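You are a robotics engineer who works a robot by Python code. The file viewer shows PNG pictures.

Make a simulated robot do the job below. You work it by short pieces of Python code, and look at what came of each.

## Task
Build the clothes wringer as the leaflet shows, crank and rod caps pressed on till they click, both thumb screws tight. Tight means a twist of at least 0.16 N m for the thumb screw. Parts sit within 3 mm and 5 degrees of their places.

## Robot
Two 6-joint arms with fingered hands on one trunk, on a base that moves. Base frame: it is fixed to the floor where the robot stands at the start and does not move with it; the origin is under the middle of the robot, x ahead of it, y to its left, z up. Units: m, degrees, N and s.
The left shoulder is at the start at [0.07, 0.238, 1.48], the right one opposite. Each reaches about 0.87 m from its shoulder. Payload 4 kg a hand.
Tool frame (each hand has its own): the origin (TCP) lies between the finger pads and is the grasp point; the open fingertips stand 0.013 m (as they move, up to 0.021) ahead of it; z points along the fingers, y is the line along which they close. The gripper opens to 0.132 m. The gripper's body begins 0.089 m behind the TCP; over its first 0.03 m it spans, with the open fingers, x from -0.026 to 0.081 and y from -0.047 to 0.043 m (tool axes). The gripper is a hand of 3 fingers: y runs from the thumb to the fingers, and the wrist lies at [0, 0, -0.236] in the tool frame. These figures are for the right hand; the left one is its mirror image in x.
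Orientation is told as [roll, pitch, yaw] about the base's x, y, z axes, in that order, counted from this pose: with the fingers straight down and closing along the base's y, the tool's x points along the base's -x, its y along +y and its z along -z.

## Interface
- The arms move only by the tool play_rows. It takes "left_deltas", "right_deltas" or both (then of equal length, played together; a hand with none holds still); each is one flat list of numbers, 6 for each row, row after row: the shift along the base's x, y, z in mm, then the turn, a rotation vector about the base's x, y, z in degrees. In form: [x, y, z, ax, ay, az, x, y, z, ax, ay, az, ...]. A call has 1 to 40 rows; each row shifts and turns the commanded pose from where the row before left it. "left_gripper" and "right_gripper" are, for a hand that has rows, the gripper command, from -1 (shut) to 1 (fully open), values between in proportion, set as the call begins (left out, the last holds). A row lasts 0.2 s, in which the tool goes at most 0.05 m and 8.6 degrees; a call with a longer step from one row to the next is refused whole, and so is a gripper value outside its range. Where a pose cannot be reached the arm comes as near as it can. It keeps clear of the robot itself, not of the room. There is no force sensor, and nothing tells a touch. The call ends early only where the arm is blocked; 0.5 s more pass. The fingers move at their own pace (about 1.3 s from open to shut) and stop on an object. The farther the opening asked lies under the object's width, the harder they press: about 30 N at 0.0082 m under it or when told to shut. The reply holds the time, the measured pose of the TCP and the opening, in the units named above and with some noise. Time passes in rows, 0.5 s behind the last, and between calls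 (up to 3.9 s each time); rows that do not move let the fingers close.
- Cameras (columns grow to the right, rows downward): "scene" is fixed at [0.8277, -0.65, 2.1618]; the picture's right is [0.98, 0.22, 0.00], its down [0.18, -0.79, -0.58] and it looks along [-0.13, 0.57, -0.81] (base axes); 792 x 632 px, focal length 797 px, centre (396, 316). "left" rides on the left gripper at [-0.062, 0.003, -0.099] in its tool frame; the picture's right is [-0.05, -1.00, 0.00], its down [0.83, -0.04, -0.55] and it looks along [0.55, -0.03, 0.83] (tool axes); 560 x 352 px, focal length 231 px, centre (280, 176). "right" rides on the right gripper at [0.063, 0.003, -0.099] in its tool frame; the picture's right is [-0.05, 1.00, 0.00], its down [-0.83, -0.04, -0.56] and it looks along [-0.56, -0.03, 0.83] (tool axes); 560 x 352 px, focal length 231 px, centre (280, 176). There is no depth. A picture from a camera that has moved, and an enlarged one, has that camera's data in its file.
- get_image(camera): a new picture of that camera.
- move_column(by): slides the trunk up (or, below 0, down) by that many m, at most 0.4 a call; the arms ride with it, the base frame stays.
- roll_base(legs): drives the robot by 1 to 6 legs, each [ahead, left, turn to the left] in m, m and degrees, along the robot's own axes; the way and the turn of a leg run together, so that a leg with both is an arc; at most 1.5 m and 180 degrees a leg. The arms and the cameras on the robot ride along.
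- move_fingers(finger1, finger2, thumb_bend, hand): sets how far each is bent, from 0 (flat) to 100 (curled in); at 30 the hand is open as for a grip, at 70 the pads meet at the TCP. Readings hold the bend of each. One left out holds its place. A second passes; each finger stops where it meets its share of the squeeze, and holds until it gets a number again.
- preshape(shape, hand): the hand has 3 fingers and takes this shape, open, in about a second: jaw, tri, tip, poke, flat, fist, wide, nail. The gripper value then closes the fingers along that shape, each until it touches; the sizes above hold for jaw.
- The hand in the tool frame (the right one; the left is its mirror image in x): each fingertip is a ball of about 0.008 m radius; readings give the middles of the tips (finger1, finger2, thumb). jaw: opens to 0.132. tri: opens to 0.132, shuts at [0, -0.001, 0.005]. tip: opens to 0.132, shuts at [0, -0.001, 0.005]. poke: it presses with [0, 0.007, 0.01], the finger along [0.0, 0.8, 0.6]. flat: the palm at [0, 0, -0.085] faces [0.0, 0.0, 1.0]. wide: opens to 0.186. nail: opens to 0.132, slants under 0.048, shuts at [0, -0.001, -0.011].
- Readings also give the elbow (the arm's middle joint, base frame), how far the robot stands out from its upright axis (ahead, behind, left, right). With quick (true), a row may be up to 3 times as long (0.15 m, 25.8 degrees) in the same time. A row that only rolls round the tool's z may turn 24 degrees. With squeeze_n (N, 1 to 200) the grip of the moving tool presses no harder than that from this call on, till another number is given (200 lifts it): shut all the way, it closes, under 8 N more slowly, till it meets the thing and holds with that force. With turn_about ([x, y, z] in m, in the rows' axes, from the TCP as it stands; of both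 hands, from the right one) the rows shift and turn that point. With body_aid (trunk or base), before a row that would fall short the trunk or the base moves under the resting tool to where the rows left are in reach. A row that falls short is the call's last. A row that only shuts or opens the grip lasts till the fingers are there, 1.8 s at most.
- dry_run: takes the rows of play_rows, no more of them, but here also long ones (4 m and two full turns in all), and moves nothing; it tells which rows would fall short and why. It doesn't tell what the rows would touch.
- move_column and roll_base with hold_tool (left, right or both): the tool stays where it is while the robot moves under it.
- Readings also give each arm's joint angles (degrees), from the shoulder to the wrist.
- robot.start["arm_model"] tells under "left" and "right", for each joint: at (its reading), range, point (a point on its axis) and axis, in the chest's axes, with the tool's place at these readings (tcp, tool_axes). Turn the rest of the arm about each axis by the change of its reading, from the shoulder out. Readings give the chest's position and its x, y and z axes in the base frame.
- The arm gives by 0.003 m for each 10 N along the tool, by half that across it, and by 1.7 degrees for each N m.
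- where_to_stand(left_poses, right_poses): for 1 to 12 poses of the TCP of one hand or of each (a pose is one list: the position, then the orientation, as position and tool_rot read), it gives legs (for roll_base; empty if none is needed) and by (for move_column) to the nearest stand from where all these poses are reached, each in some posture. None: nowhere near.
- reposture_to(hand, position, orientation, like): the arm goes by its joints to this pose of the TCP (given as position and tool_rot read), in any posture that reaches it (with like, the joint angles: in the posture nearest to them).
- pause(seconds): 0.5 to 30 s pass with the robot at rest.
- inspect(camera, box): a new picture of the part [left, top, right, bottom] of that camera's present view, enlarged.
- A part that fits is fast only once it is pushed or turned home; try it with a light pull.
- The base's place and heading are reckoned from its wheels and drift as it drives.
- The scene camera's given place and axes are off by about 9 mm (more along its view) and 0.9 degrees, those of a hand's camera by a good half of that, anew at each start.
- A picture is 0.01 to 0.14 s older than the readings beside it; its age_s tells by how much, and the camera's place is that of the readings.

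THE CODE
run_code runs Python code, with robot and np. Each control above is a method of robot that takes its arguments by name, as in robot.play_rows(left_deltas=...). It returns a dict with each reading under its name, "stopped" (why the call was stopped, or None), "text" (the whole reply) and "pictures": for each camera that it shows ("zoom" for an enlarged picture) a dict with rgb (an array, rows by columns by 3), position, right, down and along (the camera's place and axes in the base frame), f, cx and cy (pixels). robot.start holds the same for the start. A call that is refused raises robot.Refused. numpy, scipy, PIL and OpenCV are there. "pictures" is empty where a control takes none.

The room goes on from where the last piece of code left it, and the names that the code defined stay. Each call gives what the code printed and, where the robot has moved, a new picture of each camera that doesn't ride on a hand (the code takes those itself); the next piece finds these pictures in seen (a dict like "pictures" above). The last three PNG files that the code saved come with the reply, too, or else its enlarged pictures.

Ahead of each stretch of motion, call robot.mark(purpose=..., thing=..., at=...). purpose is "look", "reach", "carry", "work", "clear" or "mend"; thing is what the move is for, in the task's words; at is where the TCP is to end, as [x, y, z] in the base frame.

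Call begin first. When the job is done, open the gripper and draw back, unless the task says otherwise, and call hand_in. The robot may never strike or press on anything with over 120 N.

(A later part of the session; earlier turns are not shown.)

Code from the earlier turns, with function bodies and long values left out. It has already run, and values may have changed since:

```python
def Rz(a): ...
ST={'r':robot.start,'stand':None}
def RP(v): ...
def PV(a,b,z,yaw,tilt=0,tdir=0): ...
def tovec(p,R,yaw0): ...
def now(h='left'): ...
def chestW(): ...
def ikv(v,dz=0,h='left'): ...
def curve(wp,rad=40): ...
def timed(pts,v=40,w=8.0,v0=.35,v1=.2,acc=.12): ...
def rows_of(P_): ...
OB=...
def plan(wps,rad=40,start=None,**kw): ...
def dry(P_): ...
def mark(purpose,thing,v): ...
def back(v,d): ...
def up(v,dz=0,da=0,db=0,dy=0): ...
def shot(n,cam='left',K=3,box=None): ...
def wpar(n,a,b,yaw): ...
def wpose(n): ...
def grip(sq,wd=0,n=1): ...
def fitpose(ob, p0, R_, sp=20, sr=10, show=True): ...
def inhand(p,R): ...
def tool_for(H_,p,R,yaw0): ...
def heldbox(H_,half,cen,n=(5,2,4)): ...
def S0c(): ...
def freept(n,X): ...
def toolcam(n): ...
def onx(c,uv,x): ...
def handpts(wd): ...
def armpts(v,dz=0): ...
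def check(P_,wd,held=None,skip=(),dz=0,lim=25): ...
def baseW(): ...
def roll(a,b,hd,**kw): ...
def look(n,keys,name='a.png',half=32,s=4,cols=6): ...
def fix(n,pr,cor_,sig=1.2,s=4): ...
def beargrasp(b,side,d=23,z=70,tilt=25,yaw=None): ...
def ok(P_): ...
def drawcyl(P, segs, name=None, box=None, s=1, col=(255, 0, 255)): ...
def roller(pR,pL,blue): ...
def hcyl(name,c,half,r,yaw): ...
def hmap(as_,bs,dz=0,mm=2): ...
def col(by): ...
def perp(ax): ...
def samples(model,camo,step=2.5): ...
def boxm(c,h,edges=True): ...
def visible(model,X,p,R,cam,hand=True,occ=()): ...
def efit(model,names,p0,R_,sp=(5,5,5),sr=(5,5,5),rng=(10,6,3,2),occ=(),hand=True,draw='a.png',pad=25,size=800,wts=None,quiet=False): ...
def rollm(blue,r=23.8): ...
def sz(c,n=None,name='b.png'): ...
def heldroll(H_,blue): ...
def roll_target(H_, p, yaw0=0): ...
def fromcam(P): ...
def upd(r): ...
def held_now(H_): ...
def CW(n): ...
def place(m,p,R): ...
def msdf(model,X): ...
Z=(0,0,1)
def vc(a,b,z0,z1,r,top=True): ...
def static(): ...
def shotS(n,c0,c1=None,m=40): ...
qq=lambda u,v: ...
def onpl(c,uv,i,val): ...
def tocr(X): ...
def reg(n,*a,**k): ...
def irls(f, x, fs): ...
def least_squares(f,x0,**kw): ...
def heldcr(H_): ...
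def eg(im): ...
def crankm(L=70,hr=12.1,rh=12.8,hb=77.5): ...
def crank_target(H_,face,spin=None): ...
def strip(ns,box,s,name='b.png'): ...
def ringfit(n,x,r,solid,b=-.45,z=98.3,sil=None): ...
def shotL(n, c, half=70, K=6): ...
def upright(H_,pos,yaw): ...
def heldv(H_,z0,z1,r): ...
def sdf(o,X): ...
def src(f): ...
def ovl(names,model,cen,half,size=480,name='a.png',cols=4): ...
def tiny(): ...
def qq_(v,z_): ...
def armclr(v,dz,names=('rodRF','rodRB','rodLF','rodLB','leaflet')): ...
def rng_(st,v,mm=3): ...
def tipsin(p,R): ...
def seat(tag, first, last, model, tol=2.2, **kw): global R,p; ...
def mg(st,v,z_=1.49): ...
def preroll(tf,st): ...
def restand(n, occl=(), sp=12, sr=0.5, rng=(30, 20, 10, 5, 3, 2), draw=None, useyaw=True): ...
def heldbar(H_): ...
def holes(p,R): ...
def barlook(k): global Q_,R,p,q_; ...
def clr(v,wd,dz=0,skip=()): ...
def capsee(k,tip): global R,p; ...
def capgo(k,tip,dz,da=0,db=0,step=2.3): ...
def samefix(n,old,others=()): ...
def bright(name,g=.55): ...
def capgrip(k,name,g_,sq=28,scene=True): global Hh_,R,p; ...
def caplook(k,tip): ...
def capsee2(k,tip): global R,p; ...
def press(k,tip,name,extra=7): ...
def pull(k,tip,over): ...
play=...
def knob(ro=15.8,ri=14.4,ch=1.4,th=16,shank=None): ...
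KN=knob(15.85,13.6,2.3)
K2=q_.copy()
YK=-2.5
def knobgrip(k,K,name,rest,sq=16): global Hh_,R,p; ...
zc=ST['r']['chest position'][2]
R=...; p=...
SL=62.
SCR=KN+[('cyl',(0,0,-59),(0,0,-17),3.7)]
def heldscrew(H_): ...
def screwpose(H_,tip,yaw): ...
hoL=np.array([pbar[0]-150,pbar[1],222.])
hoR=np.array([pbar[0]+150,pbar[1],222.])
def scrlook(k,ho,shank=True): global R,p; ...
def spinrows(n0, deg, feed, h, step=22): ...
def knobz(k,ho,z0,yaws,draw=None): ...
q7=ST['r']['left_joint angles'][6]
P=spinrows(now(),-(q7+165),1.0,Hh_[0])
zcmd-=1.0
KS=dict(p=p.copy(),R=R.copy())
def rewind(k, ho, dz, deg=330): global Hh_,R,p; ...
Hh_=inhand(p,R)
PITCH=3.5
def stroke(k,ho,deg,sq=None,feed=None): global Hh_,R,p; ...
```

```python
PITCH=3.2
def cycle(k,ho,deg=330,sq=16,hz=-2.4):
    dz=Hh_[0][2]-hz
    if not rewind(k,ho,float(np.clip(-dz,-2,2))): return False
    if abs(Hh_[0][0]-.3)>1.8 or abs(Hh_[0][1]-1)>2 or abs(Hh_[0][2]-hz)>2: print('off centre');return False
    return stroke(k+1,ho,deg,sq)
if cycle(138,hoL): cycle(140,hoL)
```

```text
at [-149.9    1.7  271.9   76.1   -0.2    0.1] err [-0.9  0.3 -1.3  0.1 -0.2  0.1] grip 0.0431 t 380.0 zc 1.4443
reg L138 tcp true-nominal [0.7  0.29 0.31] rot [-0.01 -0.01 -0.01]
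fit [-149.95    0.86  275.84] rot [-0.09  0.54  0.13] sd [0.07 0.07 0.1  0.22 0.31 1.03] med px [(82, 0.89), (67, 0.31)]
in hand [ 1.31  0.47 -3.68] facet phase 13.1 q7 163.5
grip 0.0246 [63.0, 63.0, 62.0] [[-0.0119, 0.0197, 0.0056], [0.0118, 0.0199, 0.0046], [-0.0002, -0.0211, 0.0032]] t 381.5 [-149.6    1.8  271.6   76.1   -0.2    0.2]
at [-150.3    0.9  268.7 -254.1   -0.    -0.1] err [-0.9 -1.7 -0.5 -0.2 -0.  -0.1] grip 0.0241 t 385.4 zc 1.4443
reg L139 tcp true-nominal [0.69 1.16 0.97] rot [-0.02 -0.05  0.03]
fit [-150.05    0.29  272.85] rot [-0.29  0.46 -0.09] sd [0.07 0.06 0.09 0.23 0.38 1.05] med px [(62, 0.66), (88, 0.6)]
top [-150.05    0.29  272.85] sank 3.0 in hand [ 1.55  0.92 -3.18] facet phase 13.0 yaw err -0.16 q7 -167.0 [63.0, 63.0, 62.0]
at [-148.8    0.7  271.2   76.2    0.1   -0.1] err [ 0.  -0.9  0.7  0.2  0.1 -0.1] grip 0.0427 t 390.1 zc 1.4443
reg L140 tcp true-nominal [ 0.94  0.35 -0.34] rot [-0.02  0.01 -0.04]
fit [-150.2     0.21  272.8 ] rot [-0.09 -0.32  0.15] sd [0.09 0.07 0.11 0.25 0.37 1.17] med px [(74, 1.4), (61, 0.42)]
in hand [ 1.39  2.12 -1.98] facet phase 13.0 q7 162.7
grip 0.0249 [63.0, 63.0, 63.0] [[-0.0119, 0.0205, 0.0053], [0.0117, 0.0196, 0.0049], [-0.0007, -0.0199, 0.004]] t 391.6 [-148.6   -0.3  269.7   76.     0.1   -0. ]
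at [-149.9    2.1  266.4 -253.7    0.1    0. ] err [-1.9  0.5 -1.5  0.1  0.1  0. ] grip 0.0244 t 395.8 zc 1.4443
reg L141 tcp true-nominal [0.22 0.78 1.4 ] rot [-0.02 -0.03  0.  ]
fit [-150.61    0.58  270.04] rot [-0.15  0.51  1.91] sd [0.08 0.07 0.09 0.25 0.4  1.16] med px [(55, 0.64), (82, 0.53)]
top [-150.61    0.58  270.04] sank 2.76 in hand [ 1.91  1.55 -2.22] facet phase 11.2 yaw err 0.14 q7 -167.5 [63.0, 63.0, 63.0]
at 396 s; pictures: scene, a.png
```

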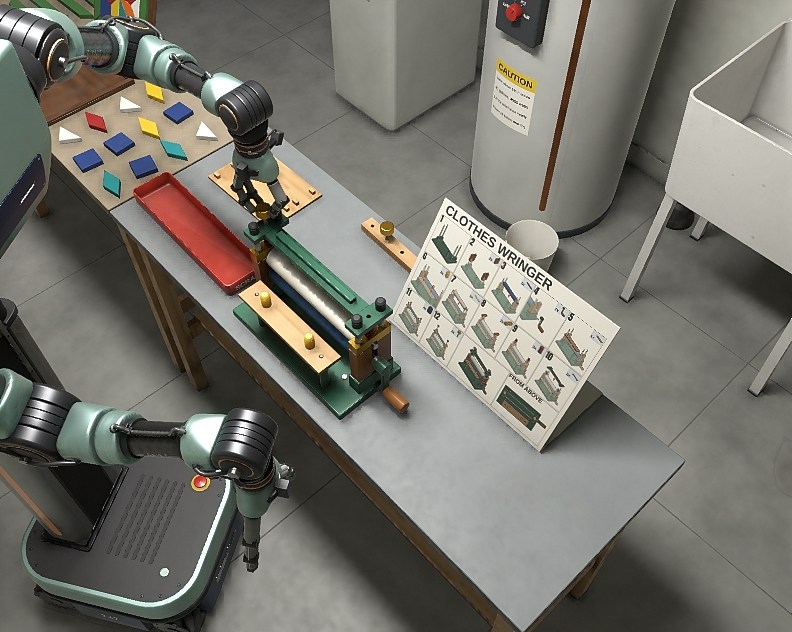

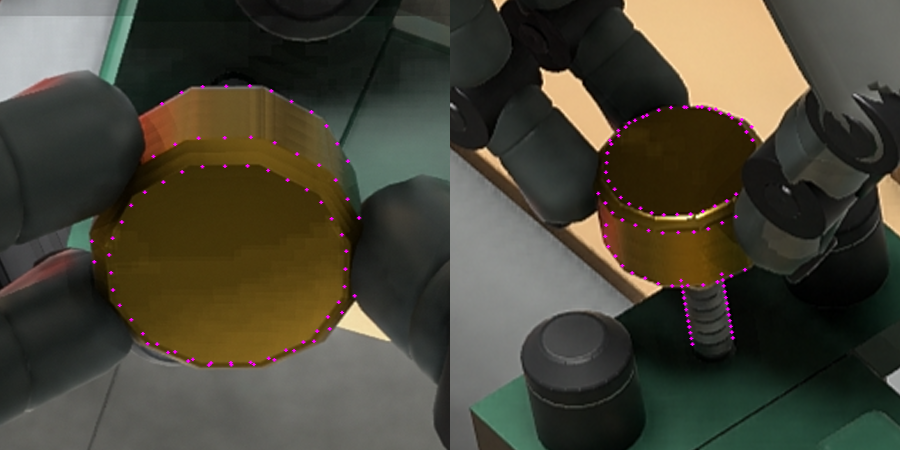

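```python
HN=np.array([.3,1.]);KS['shift']=np.array([-1.2,-.7])
def rewind(k,ho,dz,deg=330):
    global p,R,Hh_
    n0=now();P=spinrows(n0,deg,-dz,HN,step=23.5);P[:,:2]+=np.minimum(np.arange(len(P))/4,1)[:,None]*KS['shift']
    P=np.vstack([n0,P])
    if not ok(P): return False
    play(P,wd=43)
    shot('L%d'%k);shotS('S%d'%k,ho+[0,0,0],ho+[0,0,70],m=25)
    reg('L%d'%k,place(SCR,KS['p'],KS['R']),rng=(22,14,8,4,2),sp=3)
    p,R=efit(SCR,['L%d'%k,'S%d'%k],KS['p'],KS['R'],sp=(1,1,1.5),sr=(1,1,5),rng=(8,5,3,2),size=450,pad=60,occ=('barL','barR','capLF','capLB','capRF','capRB'))
    Hh_=inhand(p,R);KS.update(p=p.copy(),R=R.copy());ya=(now()[3]-np.degrees(np.arctan2(R[1,0],R[0,0])))%30
    KS['shift']=.7*(RP(now())@np.r_[Hh_[0][:2]-HN,0])[:2]
    print('in hand',Hh_[0].round(2),'facet phase',round(ya,1),'q7',ST['r']['left_joint angles'][6]);return True
def cycle(k,ho,deg=330,sq=16,hz=-2.4,back=330):
    dz=Hh_[0][2]-hz
    if not rewind(k,ho,float(np.clip(-dz,-2,2)),back): return False
    if abs(Hh_[0][0]-.3)>1.8 or abs(Hh_[0][1]-1)>2 or abs(Hh_[0][2]-hz)>2: print('off centre');return False
    return stroke(k+1,ho,deg,sq)
cycle(142,hoL,deg=240,back=332)
```

```text
at [-151.5   -0.5  267.8   78.5   -0.3    0.3] err [-0.9 -2.2  0.2  0.2 -0.3  0.3] grip 0.0425 t 400.4 zc 1.4443
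reg L142 tcp true-nominal [ 1.37  1.3  -0.89] rot [0.01 0.02 0.02]
fit [-150.59    0.54  270.23] rot [-0.28 -0.16 -0.32] sd [0.07 0.07 0.11 0.27 0.43 1.05] med px [(80, 1.17), (62, 0.39)]
in hand [ 0.34  0.33 -3.32] facet phase 13.8 q7 165.5
grip 0.024 [63.0, 63.0, 63.0] [[-0.0112, 0.0199, 0.0042], [0.0118, 0.0189, 0.0046], [-0.0009, -0.0209, 0.0037]] t 402.3 [-150.     0.9  266.3   78.2   -0.1    0.1]
at [-145.6    7.1  263.5 -161.1   -0.1    0.1] err [ 6.3  5.6 -1.3  0.4 -0.1  0.1] grip 0.0189 t 405.5 zc 1.4449
reg L143 tcp true-nominal [ 0.57 -0.89 -0.04] rot [-0.03 -0.09 -0.07]
fit [-151.03   -0.59  269.26] rot [-0.28  0.23 -3.58] sd [0.1  0.09 0.19 0.36 0.37 1.06] med px [(60, 0.68), (23, 0.37)]
top [-151.03   -0.59  269.26] sank 0.97 in hand [-7.92  4.51 -5.83] facet phase 17.7 yaw err 0.36 q7 -75.1 [59.0, 74.0, 65.0]
at 405 s; pictures: scene, a.png
```

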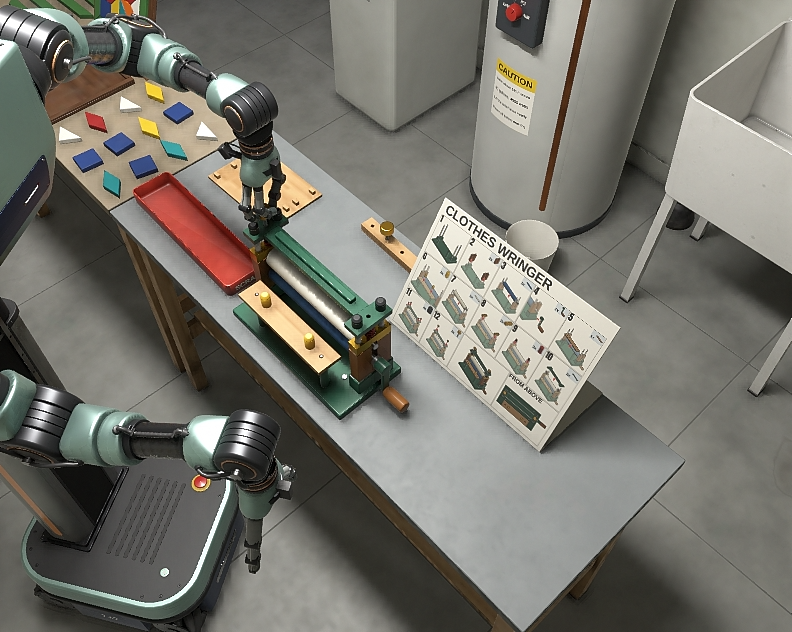

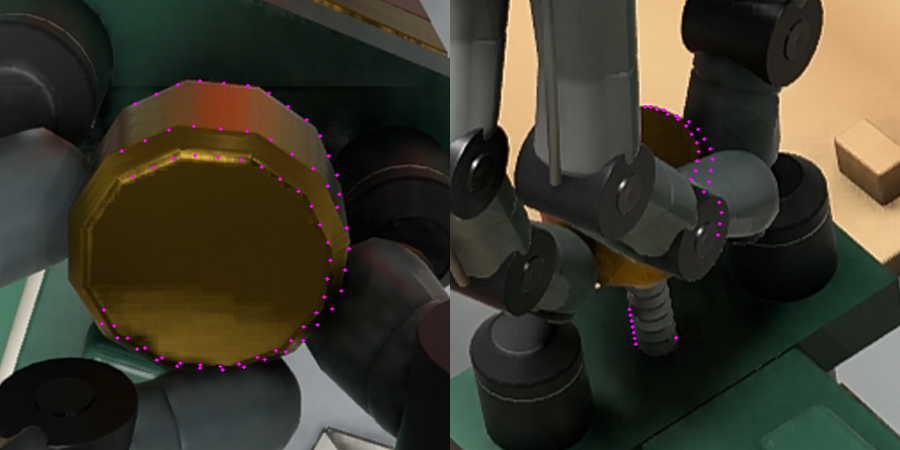

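```python
n0=now();P=np.array([n0,n0,up(n0,1.5)])
play(P,wd=45)
def knoblook(k,ho,draw='a.png'):
    global p,R,Hh_
    shot('L%d'%k);shotS('S%d'%k,ho+[0,0,-50],ho+[0,0,70],m=25)
    reg('L%d'%k,place(SCR,KS['p'],KS['R']),rng=(22,14,8,4,2),sp=3)
    cands=[]
    for dy in (-10,0,10):
        q_,Q_=efit(SCR,['L%d'%k,'S%d'%k],np.r_[ho[:2],KS['p'][2]],Rz(np.degrees(np.arctan2(KS['R'][1,0],KS['R'][0,0]))+dy),sp=(1,1,1.5),sr=(1,1,15),rng=(12,8,5,3,2),draw=None,quiet=True,occ=('barL','barR','capLF','capLB','capRF','capRB'))
        cands.append((q_,Q_))
    print([(round(q_[2],2),round(np.degrees(np.arctan2(Q_[1,0],Q_[0,0]))%30,1)) for q_,Q_ in cands])
    p,R=efit(SCR,['L%d'%k,'S%d'%k],*cands[1],sp=(1,1,1.5),sr=(1,1,15),rng=(2,),size=500,pad=60,draw=draw,occ=('barL','barR','capLF','capLB','capRF','capRB'))
    Hh_=inhand(p,R);KS.update(p=p.copy(),R=R.copy());ya=(now()[3]-np.degrees(np.arctan2(R[1,0],R[0,0])))%30
    print('top',p.round(2),'in hand',Hh_[0].round(2),'facet phase',round(ya,1),'hand',now().round(2),'q7',ST['r']['left_joint angles'][6],ST['r']['left_bend'])
knoblook(144,hoL);sz((-150,0,215),name='b.png')
```

```text
at [-153.8    0.9  265.7 -161.5    0.6    0.4] err [-8.8 -5.3  0.8 -0.4  0.7  0.3] grip 0.0448 t 407.8 zc 1.4442
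reg L144 tcp true-nominal [ 0.58 -0.28  0.17] rot [-0.03 -0.1  -0.05]
[(np.float64(269.44), np.float64(29.9)), (np.float64(269.44), np.float64(1.2)), (np.float64(269.47), np.float64(1.8))]
fit [-150.79   -0.44  269.44] rot [-0.01 -0.02 -0.09] sd [0.06 0.06 0.08 0.27 0.3  0.94] med px [(83, 0.74), (68, 0.25)]
top [-150.79   -0.44  269.44] in hand [ 1.91  1.75 -3.55] facet phase 17.3 hand [-153.18    0.59  265.9  -161.58    0.47    0.45] q7 -75.2 [56.0, 56.0, 57.0]
at 408 s; pictures: scene, a.png, b.png
```

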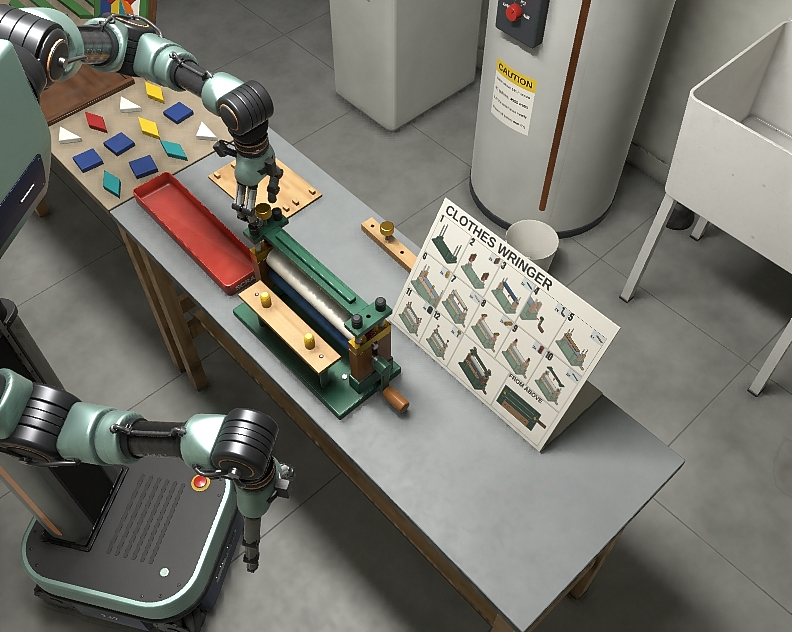

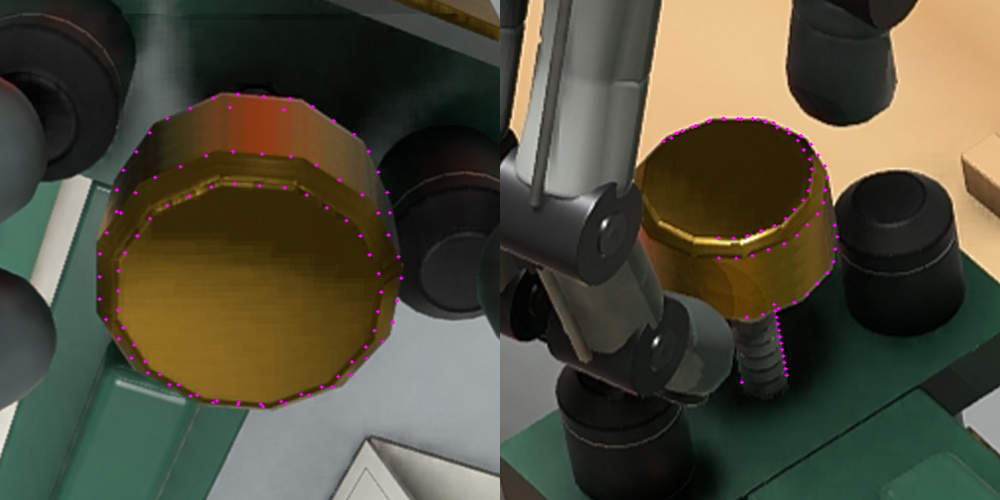

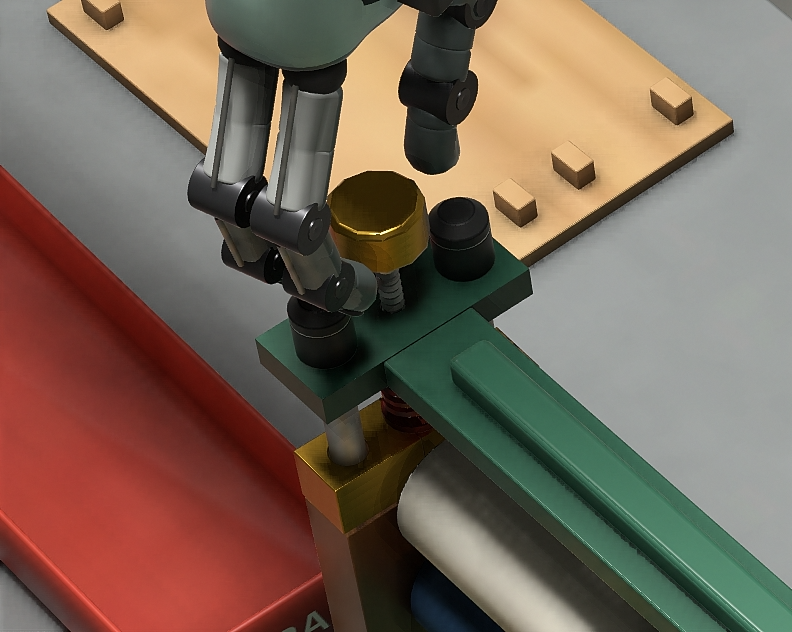

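```python
def pic(k,ho):
    # precise yaw of hand and knob from the hand picture
    global p,R,Hh_
    shot('L%d'%k);shotS('S%d'%k,ho+[0,0,0],ho+[0,0,70],m=25)
    reg('L%d'%k,place(SCR,KS['p'],KS['R']),rng=(22,14,8,4,2,2),sp=3,sr=2)
    p,R=efit(SCR,['L%d'%k,'S%d'%k],KS['p'],KS['R'],sp=(1,1,1),sr=(1,1,15),rng=(12,8,5,3,2),size=450,pad=90,quiet=True,occ=('barL','barR','capLF','capLB','capRF','capRB'))
    Hh_=inhand(p,R);KS.update(p=p.copy(),R=R.copy());ky=np.degrees(np.arctan2(R[1,0],R[0,0]))
    print('   hand',now().round(2),'knob',p.round(2),'yaw',round(ky,2),'in hand',Hh_[0].round(2),ST['r']['left_bend'],'q7',ST['r']['left_joint angles'][6]);return now()[3],ky
def twist(deg):
    P=spinrows(now(),-deg,0,HN);P[1:,4:]=P[0,4:]
    if deg<=7: P=np.vstack([P[0],(P[0]+P[1])/2,P[1]])
    play(P)
n0=now();t=n0.copy();t[:2]+=(RP(n0)@np.r_[Hh_[0][:2]-HN,0])[:2]*.9;t[2]+=.8;t[3]-=2;t[4:]=0
play(np.array([n0,t]));grip(30)
y0=pic(145,hoL);twist(6);y1=pic(146,hoL);print('hand turned',y1[0]-y0[0],'knob',y1[1]-y0[1])
```

```text
at [-151.7    0.3  267.5 -163.8   -0.2   -0.2] err [-0.1 -0.1  0.8 -0.2 -0.2 -0.2] grip 0.0448 t 408.4 zc 1.4442
grip 0.024 [63.0, 64.0, 63.0] [[-0.0128, 0.0206, 0.0047], [0.012, 0.0196, 0.0048], [-0.0003, -0.0203, 0.0039]] t 410.5 [-152.1    0.2  267.  -163.8   -0.1   -0.2]
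reg L145 tcp true-nominal [1.06 1.46 1.04] rot [-0.3   0.21 -0.26]
   hand [-151.03    1.7   268.02 -164.05    0.06    0.09] knob [-150.28    0.55  270.06] yaw -59.92 in hand [ 0.41  1.32 -2.05] [63.0, 64.0, 63.0] q7 -77.0
at [-151.7    1.5  266.4 -168.8    0.2   -0.1] err [-0.8 -0.3 -1.6  1.2  0.1 -0.2] grip 0.024 t 411.2 zc 1.444
reg L146 tcp true-nominal [0.69 0.37 1.77] rot [-0.34  0.11 -0.23]
   hand [-151.01    1.84  268.19 -169.06    0.28    0.25] knob [-150.09    0.6   270.11] yaw -59.66 in hand [ 0.66  1.4  -1.92] [63.0, 64.0, 63.0] q7 -82.3
hand turned -5.015878668308318 knob 0.2558664301653266
at 411 s; pictures: scene, a.png
```

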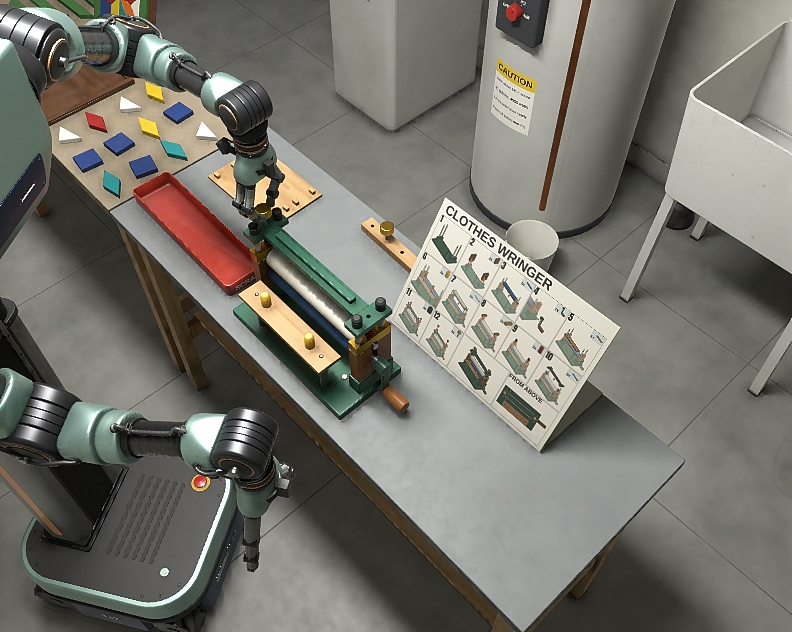

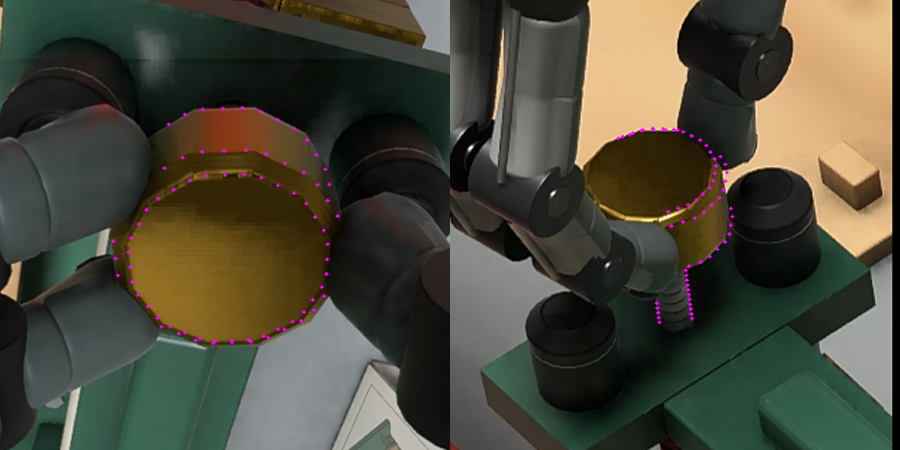

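```python
print(now(),K2,YK,hoL,hoR,SL,HN,PITCH,zc)
print(OB)
```

```text
[-151.0094    1.8391  268.1881 -169.064     0.2753    0.2476] [-97.2625 268.557   64.744 ] -2.5 [-149.9    0.7  222. ] [150.1   0.7 222. ] 62.0 [0.3 1. ] 3.2 1.4435
{'table': ((25, 90, -20), (655, 230, 20), 0), 'plate': ((0, -25, 10), (176, 80, 10), 0), 'pedL': ((-150, 0, 40), (16, 45, 20), 0), 'pedR': ((150, 0, 40), (16, 45, 20), 0), 'rack': ((-75, 270, 10), (100, 14, 10), -2), 'tray': ((-415, -25, 17), (205, 60, 17), 0), 'bL': ((-150, 0, 105), (42, 12, 45), 90), 'bR': ((150, 0, 105), (42, 12, 45), 90), 'leaflet': 'leaf', 'rodLF': ('c', -150, -28, 6, 0, 237), 'rodLB': ('c', -150, 28, 6, 0, 237), 'rodRF': ('c', 150, -28, 6, 0, 237), 'rodRB': ('c', 150, 28, 6, 0, 237), 'postL': ('c', -100, -78, 9, 0, 120), 'postR': ('c', 100, -78, 9, 0, 120), 'sc2': ('c', -99, 270, 16, 0, 64), 'blue': ['h', array([ 0. ,  0. , 98.3]), 134, 24, 0], 'blueshaft': ['h', array([ 0. ,  0. , 98.3]), 190, 6, 0], 'crank': ['h', array([224. ,  -5. ,  28.3]), 27, 13, 0], 'crankarm': ((190, 0, 65), (14, 13, 46), 0), 'board': ((0, -77.8, 112.5), (125, 27, 4.5), 0), 'pegL': ('c', -68, -78, 10, 117, 149), 'pegR': ('c', 67, -78, 10, 117, 149), 'white': ['h', array([  0. ,   0.5, 145.8]), 134, 24, 0], 'whiteshaft': ['h', array([  0. ,   0.5, 145.8]), 166, 6, 0], 'brR': ((150, 0, 160.5), (42, 12, 11), 90), 'pinR': ('c', 150, 0, 5.3, 171, 181.2), 'brL': ((-150, 0, 160.5), (42, 12, 11), 90), 'pinL': ('c', -150, 0, 5.3, 171, 181.2), 'spL': ('c', -149.6, 0, 11, 171, 206.5), 'spR': ('c', 149.2, 0, 11, 171, 206.5), 'barW': ((0, 0, 216), (132, 18, 6), 0), 'barRib': ((0, 0, 226), (112, 8, 5), 0), 'barL': ((-150, 0, 216), (18, 42, 6), 0), 'barR': ((150, 0, 216), (18, 42, 6), 0), 'capRB': ('c', 150, 28, 10, 222, 244), 'capRF': ('c', 150, -28,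 10, 222, 245), 'capLF': ('c', -150, -28, 10, 222, 245), 'capLB': ('c', -150, 28, 10, 222, 245)}
at 411 s; pictures: none, as the robot has not moved
```

```python
zc=ST['r']['chest position'][2]
n0=now();g2=PV(K2[0],K2[1],K2[2]-2.8,YK+15);g2[:2]-=RP(g2)[:2,1]*1.6
pre=up(g2,38+100)
w1=PV(n0[0],n0[1],296,n0[3]+25);w2=PV(-135,90,305,-80);w3=PV(pre[0],pre[1]-15,235,0)
P=plan([w1,w2,w3,pre],rad=35)
print(P.round(1))
check(P,45)
print(qq_(g2,zc-.1),qq_(up(g2,38),zc-.1),qq_(pre,zc))
print(ok(P))
```

```text
[[-151.     1.8  268.2 -169.1    0.3    0.2]
 [-151.     1.8  272.2 -165.4    0.2    0.2]
 [-151.     1.8  278.3 -160.     0.2    0.2]
 [-150.8    2.8  285.7 -152.7    0.1    0.1]
 [-150.2    6.4  291.9 -144.9    0.     0. ]
 [-149.    12.8  296.  -137.1    0.     0. ]
 [-147.3   22.2  298.1 -129.3    0.     0. ]
 [-145.4   32.9  299.2 -121.5    0.     0. ]
 [-143.4   43.6  300.3 -113.7    0.     0. ]
 [-141.5   54.4  301.4 -105.9    0.     0. ]
 [-139.5   65.1  302.5  -98.1    0.     0. ]
 [-137.5   76.   303.3  -90.3    0.     0. ]
 [-135.1   88.   302.5  -82.5    0.     0. ]
 [-132.2  101.4  299.3  -74.7    0.     0. ]
 [-128.8  116.5  293.5  -66.9    0.     0. ]
 [-125.   132.3  286.7  -59.1    0.     0. ]
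 [-121.3  148.1  279.9  -51.3    0.     0. ]
 [-117.6  163.9  273.1  -43.5    0.     0. ]
 [-113.9  179.7  266.2  -35.7    0.     0. ]
 [-110.2  195.5  259.4  -27.9    0.     0. ]
 [-106.5  211.3  252.6  -20.1    0.     0. ]
 [-102.8  227.1  245.7  -12.3    0.     0. ]
 [ -99.6  241.7  237.4   -4.7    0.     0. ]
 [ -97.8  252.5  226.8    1.7    0.     0. ]
 [ -97.   259.7  215.9    6.6    0.     0. ]
 [ -96.9  264.3  206.2   10.3    0.     0. ]
 [ -96.9  267.   199.9   12.5    0.     0. ]]
rows 26 clear {'rodLF': (18, 0.0, 12), 'rodLB': (18, 0.0, 24), 'capLF': (10, 0.0, 12), 'capLB': (10, 0.0, 24)} | joint margin 10.6 at 16 [  10.   48.   97.   49. -104.   10.] q7 [-83, -2, 46]
([38.0, 33.0, 39.0, 26.0, -82.0, 43.0], 10) ([35.0, 35.0, 49.0, 28.0, -90.0, 46.0], 20) ([35.0, 35.0, 49.0, 28.0, -90.0, 46.0], 20)
True
at 411 s; pictures: scene
```

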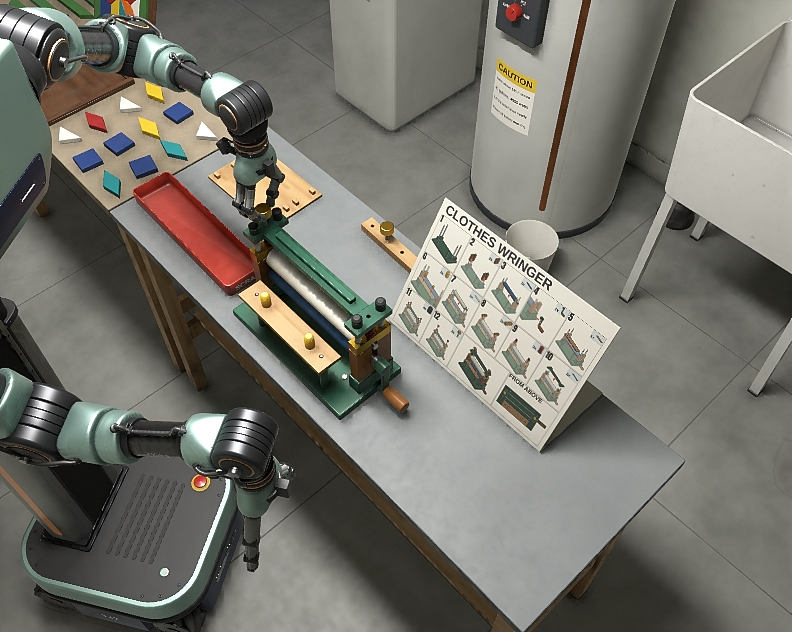

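```python
OB['knobL']=('c',-150,0,15.3,254,270)
check(P[2:],45)
P=np.vstack([P[0],P])
mark('reach','second thumb screw',up(g2,38))
play(P,wd=45)
col(-.1)
shot('L147');reg('L147',[],rng=(24,16,8,4,2),sp=3)
shotS('S147',K2-[0,0,20],m=25)
p,R=efit(KN,['L147','S147'],K2,Rz(YK),sp=(3,3,3),sr=(1,1,4),rng=(10,6,3,2),size=500,pad=60);print(p-K2,np.degrees(np.arctan2(R[1,0],R[0,0])),now())
```

```text
rows 24 clear {'capLF': (20, 0.0, 12), 'capLB': (20, 0.0, 24), 'knobL': (7, 0.0, 0)} | joint margin 10.6 at 14 [  10.   48.   97.   49. -104.   10.] q7 [-72, 2, 46]
at [-96.6 267.3 199.6  11.8   0.4   0.3] err [ 0.3  0.3 -0.4 -0.7  0.4  0.3] grip 0.0452 t 418.4 zc 1.4437
col -0.1 [-97.1 267.3 100.8  11.8   0.3   0.4] zc 1.3453 t 420.2
reg L147 tcp true-nominal [ 1.38 -0.44 -1.06] rot [-0.    0.   -0.02]
fit [-97.21 268.56  65.04] rot [ 0.62  0.   -0.08] sd [0.09 0.07 0.16 0.49 0.4  1.01] med px [(87, 0.54), (78, 0.31)]
[0.0566 0.0003 0.2941] -2.582274364172125 [-95.7519 266.8308  99.7667  11.8144   0.3438   0.4232]
at 420 s; pictures: scene, a.png
```

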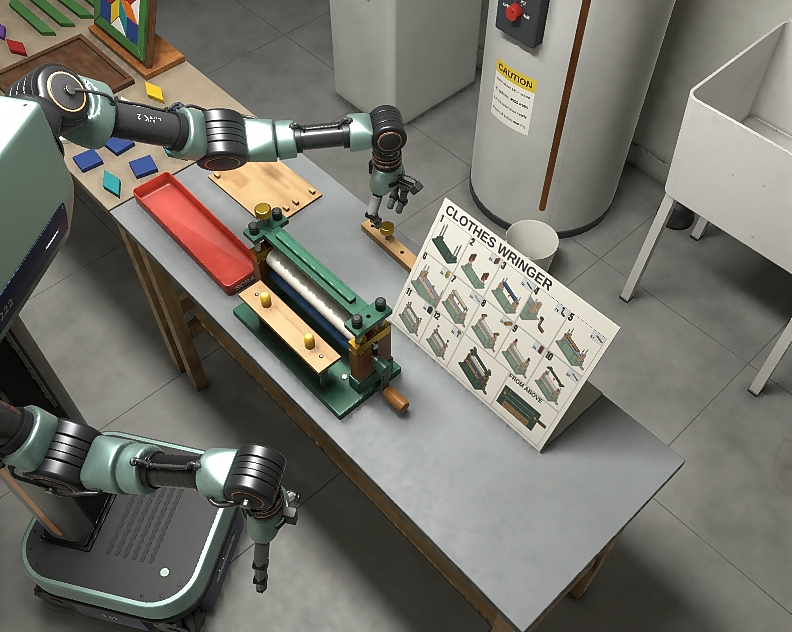

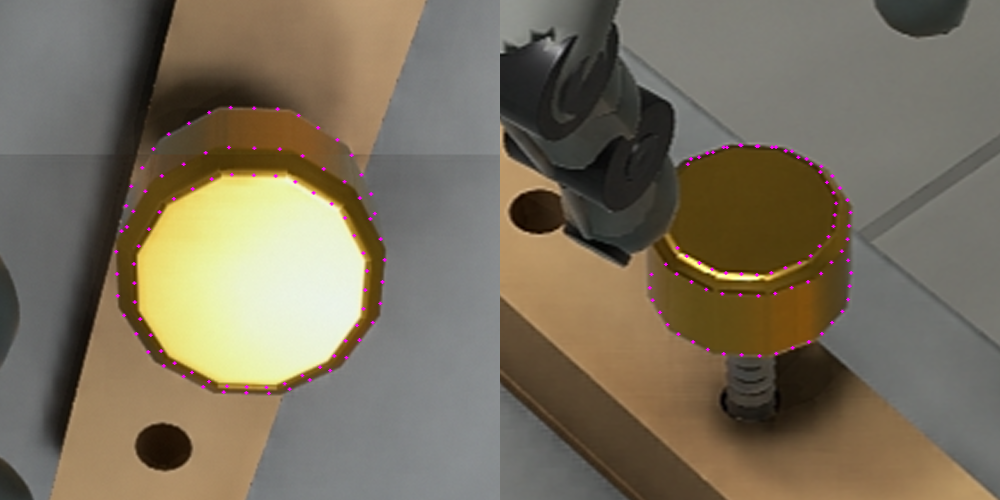

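```python
zc=ST['r']['chest position'][2]
K2=p.copy();mark('reach','second thumb screw',g2)
print(knobgrip(148,K2,'sc2',[]))
```

```text
at [-96.9 267.2  62.   12.3  -0.    0.1] err [-0.   0.2 -0.3 -0.2 -0.   0.1] grip 0.0452 t 422.3 zc 1.3453
reg L148a tcp true-nominal [ 1.06 -0.19 -1.13] rot [-0.01  0.   -0.01]
fit [-97.22 268.51  64.9 ] rot [ 0.36 -0.21 -0.33] sd [0.14 0.07 0.26 0.48 0.38 0.95] med px [(81, 0.62)]
open [ 1.   1.8 -4.1] [[7.1, 31.1, -8.3], [-16.7, 25.4, -9.0], [7.9, -33.4, -8.3]]
grip 0.0248 [62.0, 62.0, 63.0] [[-0.0114, 0.0206, 0.0052], [0.0119, 0.0203, 0.0051], [-0.0006, -0.0195, 0.0043]] t 423.6 [-97.1 267.2  61.8  12.3  -0.    0.2]
fit [-97.49 268.81  64.64] rot [-0.4  -0.01 -0.25] sd [0.11 0.08 0.17 0.43 0.31 1.1 ] med px [(65, 0.72), (62, 0.28)]
[ 1.0675  2.0871 -3.9814] [-0.0037  0.0008  1.    ] [ 0.004  -0.0013 -1.    ] [[8.3, 20.7, -9.2], [-14.5, 15.5, -9.1], [6.2, -20.8, -8.2]]
True
at 424 s; pictures: scene, a.png
```

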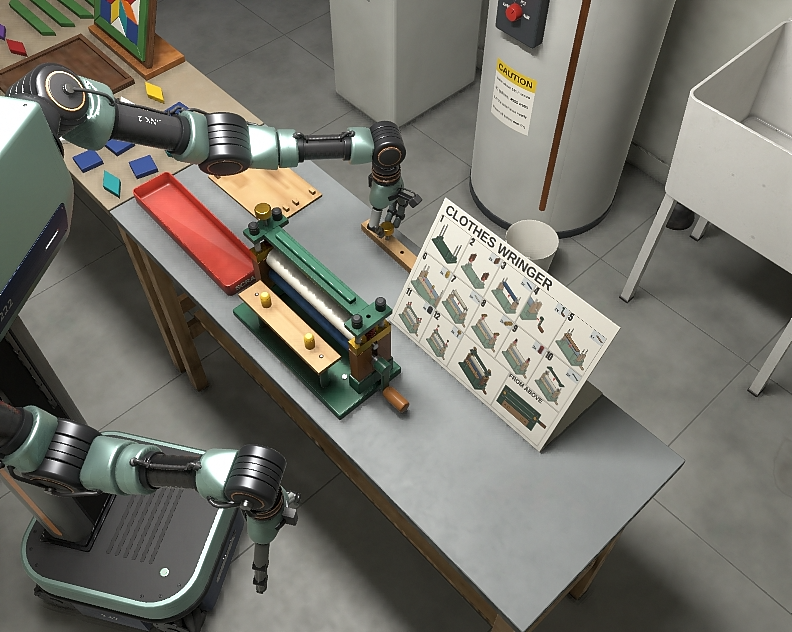

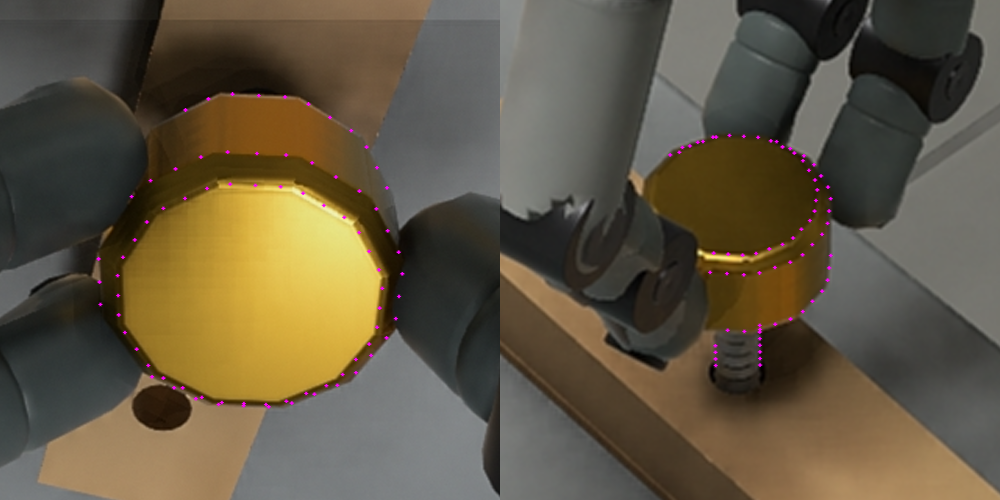

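```python
tg=screwpose(Hh_,hoR+[0,0,6],106);print(tg)
for z_ in (1.47,1.493,1.51,1.53): print(z_,qq_(tg,z_),qq_(up(tg,25),z_),qq_(up(tg,-22,dy=-330),z_),qq_(up(now(),(z_-zc)*1000),z_))
```

```text
[151.8212   2.2875 286.017  106.      -0.1327   0.1995]
1.47 ([37.0, -5.0, 72.0, -4.0, -109.0, 164.0], 6) ([38.0, -6.0, 75.0, -5.0, -112.0, 164.0], 3) ([36.0, -5.0, 70.0, -4.0, -105.0, -166.0], 10) ([39.0, 32.0, 37.0, 25.0, -82.0, 43.0], 9)
1.493 ([36.0, -5.0, 70.0, -4.0, -105.0, 164.0], 10) ([37.0, -5.0, 73.0, -4.0, -109.0, 164.0], 6) ([35.0, -5.0, 67.0, -4.0, -102.0, -166.0], 13) ([39.0, 32.0, 37.0, 25.0, -82.0, 43.0], 9)
1.51 ([35.0, -5.0, 68.0, -4.0, -102.0, 164.0], 13) ([36.0, -5.0, 71.0, -4.0, -106.0, 164.0], 9) ([35.0, -5.0, 64.0, -4.0, -99.0, -166.0], 16) ([39.0, 32.0, 37.0, 25.0, -82.0, 43.0], 9)
1.53 ([35.0, -5.0, 65.0, -4.0, -99.0, 164.0], 16) ([35.0, -5.0, 68.0, -4.0, -103.0, 164.0], 12) ([34.0, -5.0, 61.0, -4.0, -95.0, -166.0], 18) ([39.0, 32.0, 37.0, 25.0, -82.0, 43.0], 9)
at 424 s; pictures: none, as the robot has not moved
```

```python
mark('carry','second thumb screw',tg)
r=col(1.51-zc);zc=ST['r']['chest position'][2];print(r['stopped'])
shot('L149');a,A=held_now(Hh_);shotS('S149',a-[0,0,62],a,m=25)
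reg('L149',place(SCR,a,A),rng=(24,16,8,4,2),sp=3);a,A=held_now(Hh_)
p,R=efit(SCR,['L149','S149'],a,A,sp=(2,2,2),sr=(3,3,5),rng=(8,5,3,2),size=500,pad=60);Hh_=inhand(p,R);print(Hh_[0],R[:,2],Hh_[1][:,2],ST['r']['left_bend'])
tg=screwpose(Hh_,hoR+[0,0,6],106);n0=now()
P=plan([PV(-75,190,290,35),PV(20,45,318,70),PV(tg[0]-25,tg[1]+2,318,100),up(tg,18),tg],rad=30)
print(P.round(1));check(P,27,held=heldscrew(Hh_));print(ok(P))
```

```text
col 0.1647 [-95.9 266.7 211.2  12.3   0.    0.2] zc 1.4915 t 426.0
None
reg L149 tcp true-nominal [ 0.2  -0.2  -1.65] rot [0.01 0.01 0.  ]
fit [-97.1  268.64 214.19] rot [-0.6  -0.51  1.14] sd [0.09 0.07 0.14 0.13 0.19 1.05] med px [(75, 0.45), (89, 0.43)]
[ 0.9375  2.3705 -4.611 ] [-0.0121  0.0114  0.9999] [ 0.0106  0.0108 -0.9999] [62.0, 62.0, 63.0]
[[-95.7 266.5 209.6  12.3   0.    0.2]
 [-92.3 254.1 222.6  16.    0.    0.2]
 [-87.3 235.4 242.3  21.5   0.    0.1]
 [-80.6 210.6 268.3  28.9   0.    0. ]
 [-69.1 182.2 289.6  36.7   0.    0. ]
 [-48.9 150.2 297.7  44.6   0.    0. ]
 [-27.6 117.7 304.   52.4   0.    0. ]
 [ -6.4  85.2 310.2  60.3   0.    0. ]
 [ 15.6  54.7 315.9  68.1   0.    0. ]
 [ 41.5  36.9 318.   76.    0.    0. ]
 [ 69.5  26.1 318.   83.9   0.    0. ]
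 [ 96.9  15.7 318.   91.6   0.    0. ]
 [120.3   7.4 316.8  98.    0.    0.1]
 [139.8   3.2 310.6 103.    0.2   0.4]
 [150.8   2.3 296.6 105.7   0.4   0.7]
 [152.1   2.2 285.4 106.    0.4   0.8]]
rows 15 clear {'capRB': (13, 14.0, 49), 'capRF': (15, 15.0, 50), 'rodRB': (17, 14.3, 49), 'rodRF': (19, 15.0, 49), 'barR': (6, 15.0, 49), 'barW': (17, 15.0, 49), 'spR': (22, 15.0, 49)} | joint margin -3.1 at 9 [  24.    9.   94.    9. -118.  133.] q7 [43, 126, 164]
left hand would fall short: row 8, 9 (row 8: joint 5 at its end (1 is at the shoulder); short by 0.029 m and 6.0 degrees; another posture of the arm reaches the last pose; with body_aid the robot looks for a place from which the rows are in reach)
left fingertips at the last pose, as now bent (base frame): [[0.594, 0.202, 1.065], [0.587, 0.179, 1.065], [0.628, 0.178, 1.065]]
False
at 426 s; pictures: scene, a.png
```

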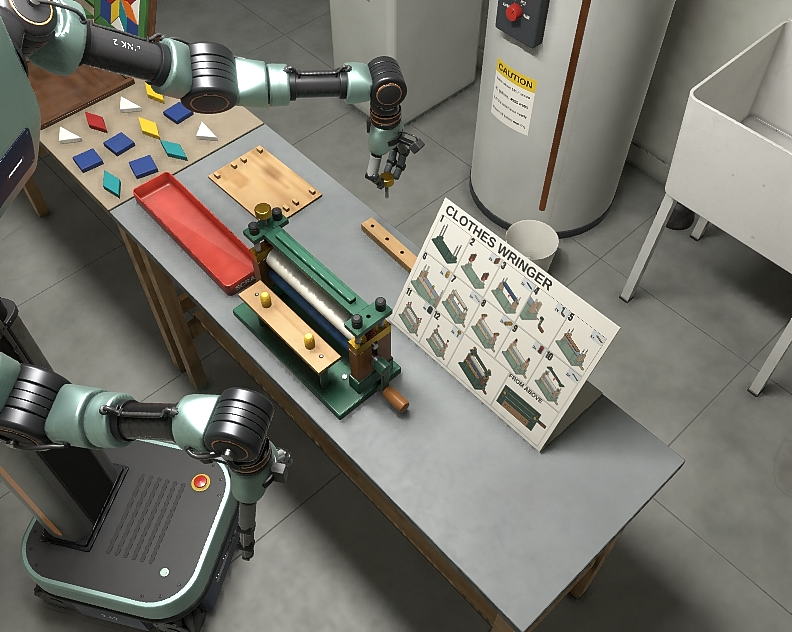

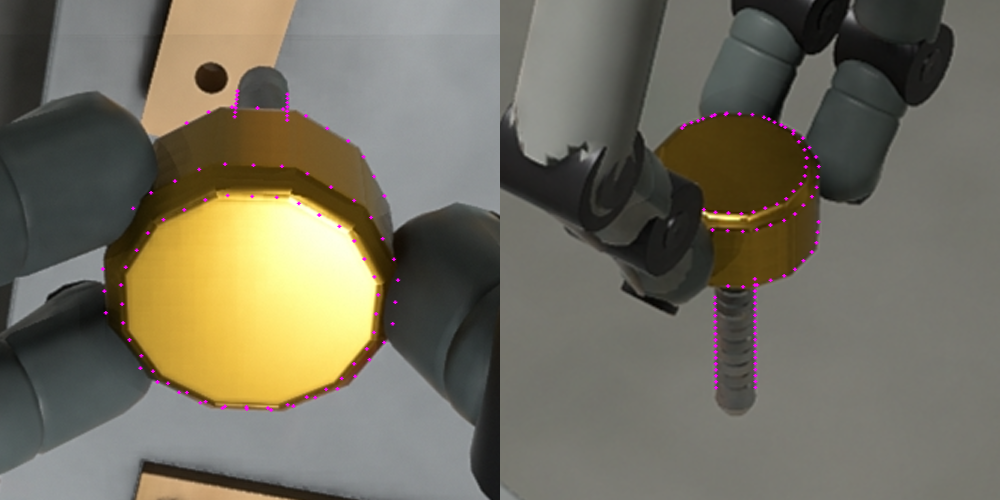

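```python
P=plan([PV(-55,215,280,32),PV(55,125,308,65),PV(tg[0]-22,tg[1]+22,312,98),up(tg,18),tg],rad=28)
print(P.round(1));check(P,27,held=heldscrew(Hh_),lim=40);print(ok(P));print([round(ikv(v)[1],1) for v in P])
```

```text
[[-95.7 266.5 209.6  12.3   0.    0.2]
 [-88.1 256.9 222.7  16.    0.    0.1]
 [-76.8 242.6 242.3  21.5   0.    0.1]
 [-61.5 223.6 267.7  28.7   0.    0. ]
 [-39.8 202.6 283.7  36.5   0.    0. ]
 [-13.8 181.3 290.5  44.4   0.    0. ]
 [ 12.2 160.  297.1  52.2   0.    0. ]
 [ 38.2 138.7 303.7  60.    0.    0. ]
 [ 60.9 116.3 308.   67.8   0.    0. ]
 [ 79.2  92.6 309.3  75.6   0.    0. ]
 [ 96.9  68.7 310.2  83.4   0.    0. ]
 [114.2  45.5 311.2  91.    0.    0. ]
 [129.2  26.3 310.7  97.4   0.1   0.1]
 [142.2  12.1 307.2 102.4   0.2   0.4]
 [150.9   3.4 296.4 105.6   0.4   0.7]
 [152.1   2.2 285.4 106.    0.4   0.8]]
rows 15 clear {'capRB': (9, 13.3, 49), 'rodRB': (16, 13.7, 49), 'barR': (6, 15.0, 49), 'barW': (17, 15.0, 49), 'barRib': (30, 12.3, 49), 'capRF': (15, 15.0, 50), 'rodRF': (19, 15.0, 49), 'spR': (22, 15.0, 49)} | joint margin 4.3 at 11 [  35.    2.   76.    2. -111.  146.] q7 [43, 120, 164]
True
[np.float64(10.1), np.float64(17.3), np.float64(23.6), np.float64(17.9), np.float64(13.8), np.float64(11.4), np.float64(9.3), np.float64(7.5), np.float64(6.3), np.float64(5.3), np.float64(4.6), np.float64(4.3), np.float64(4.6), np.float64(5.4), np.float64(7.5), np.float64(9.2)]
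at 426 s; pictures: scene
```

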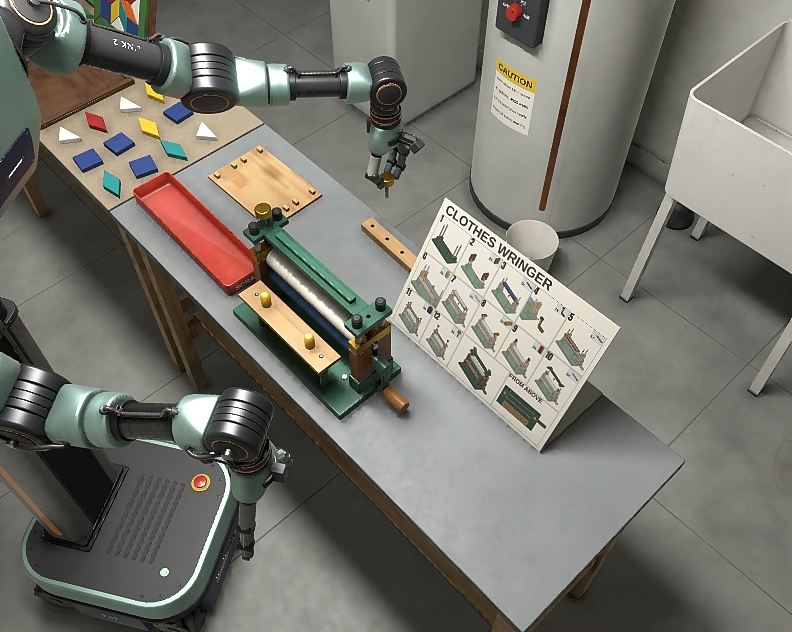

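```python
P=plan([PV(-55,215,280,32),PV(55,122,307,65),PV(tg[0]-26,tg[1]+16,311,98),up(tg,16),tg],rad=24,v=38,v1=.15)
check(P,27,held=heldscrew(Hh_),lim=40)
if ok(P):
    mark('carry','second thumb screw',tg);play(P);scrlook(150,hoR)
```

```text
rows 15 clear {'barW': (17, 15.0, 49), 'barR': (6, 15.0, 49), 'capRB': (10, 13.3, 49), 'rodRB': (16, 13.7, 49), 'barRib': (27, 12.3, 49), 'capRF': (15, 15.0, 50), 'rodRF': (19, 15.0, 49), 'spR': (22, 15.0, 49)} | joint margin 3.7 at 11 [  34.    1.   78.    1. -111.  148.] q7 [43, 121, 164]
at [151.6   2.2 286.9 106.1   0.7   0.9] err [-0.5 -0.   1.6  0.1  0.3  0.1] grip 0.0254 t 429.5 zc 1.4918
reg L150 tcp true-nominal [ 0.48 -0.17  1.17] rot [ 0.03  0.01 -0.1 ]
held tip [-0.32 -0.27  8.74] [0.005 0.001 1.   ]
fit tip  [ 0.3  -1.21  7.56] [-0.     0.011  1.   ] top [150.4   0.2 291.6]
at 429 s; pictures: scene, a.png
```

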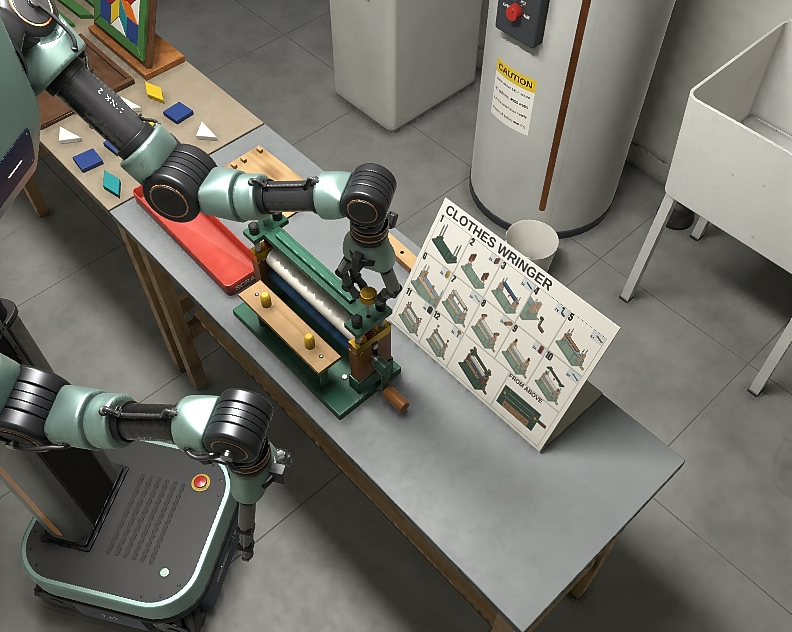

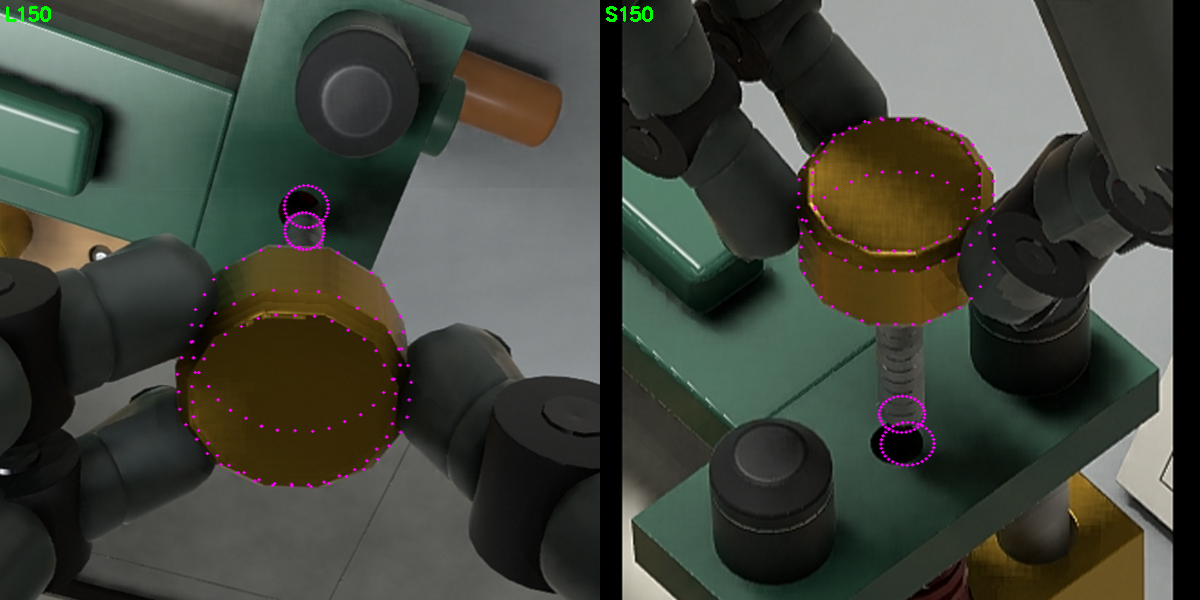

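```python
pS,RS=p.copy(),R.copy()
HM=[('circ',(0,0,0),Z,4.35)]
for ns in (['L150'],['S150'],['L150','S150']):
    h_,_=efit(HM,ns,hoR+[-1.2,-.8,0],np.eye(3),sp=(2,2,.1),sr=(.1,.1,.1),rng=(6,4,2),size=450,pad=50,draw='b.png' if len(ns)==2 else None)
hN=h_.copy();print('tip-hole',pS-SL*RS[:,2]-hN)
ovl(['L150','S150'],place([('circ',(0,0,-60),Z,3.7),('circ',(0,0,-50),Z,3.7),('circ',(0,0,-40),Z,3.7)],pS,RS)+[('circ',hN,Z,4.35)],hN+[0,0,8],18,size=600);bright('a.png',.6)
```

```text
fit [149.32  -0.82 221.98] rot [ 0.01 -0.    0.  ] sd [0.12 0.17 0.33 0.33 0.33 0.33] med px [(23, 0.25)]
fit [148.86  -0.5  221.99] rot [-0.03 -0.03  0.  ] sd [0.24 0.21 0.33 0.33 0.33 0.33] med px [(32, 0.43)]
fit [149.21  -0.73 222.3 ] rot [-0.02 -0.03  0.  ] sd [0.1  0.1  0.17 0.33 0.33 0.33] med px [(23, 0.24), (32, 0.54)]
tip-hole [1.1938 0.2198 7.253 ]
at 429 s; pictures: b.png, a.png
```

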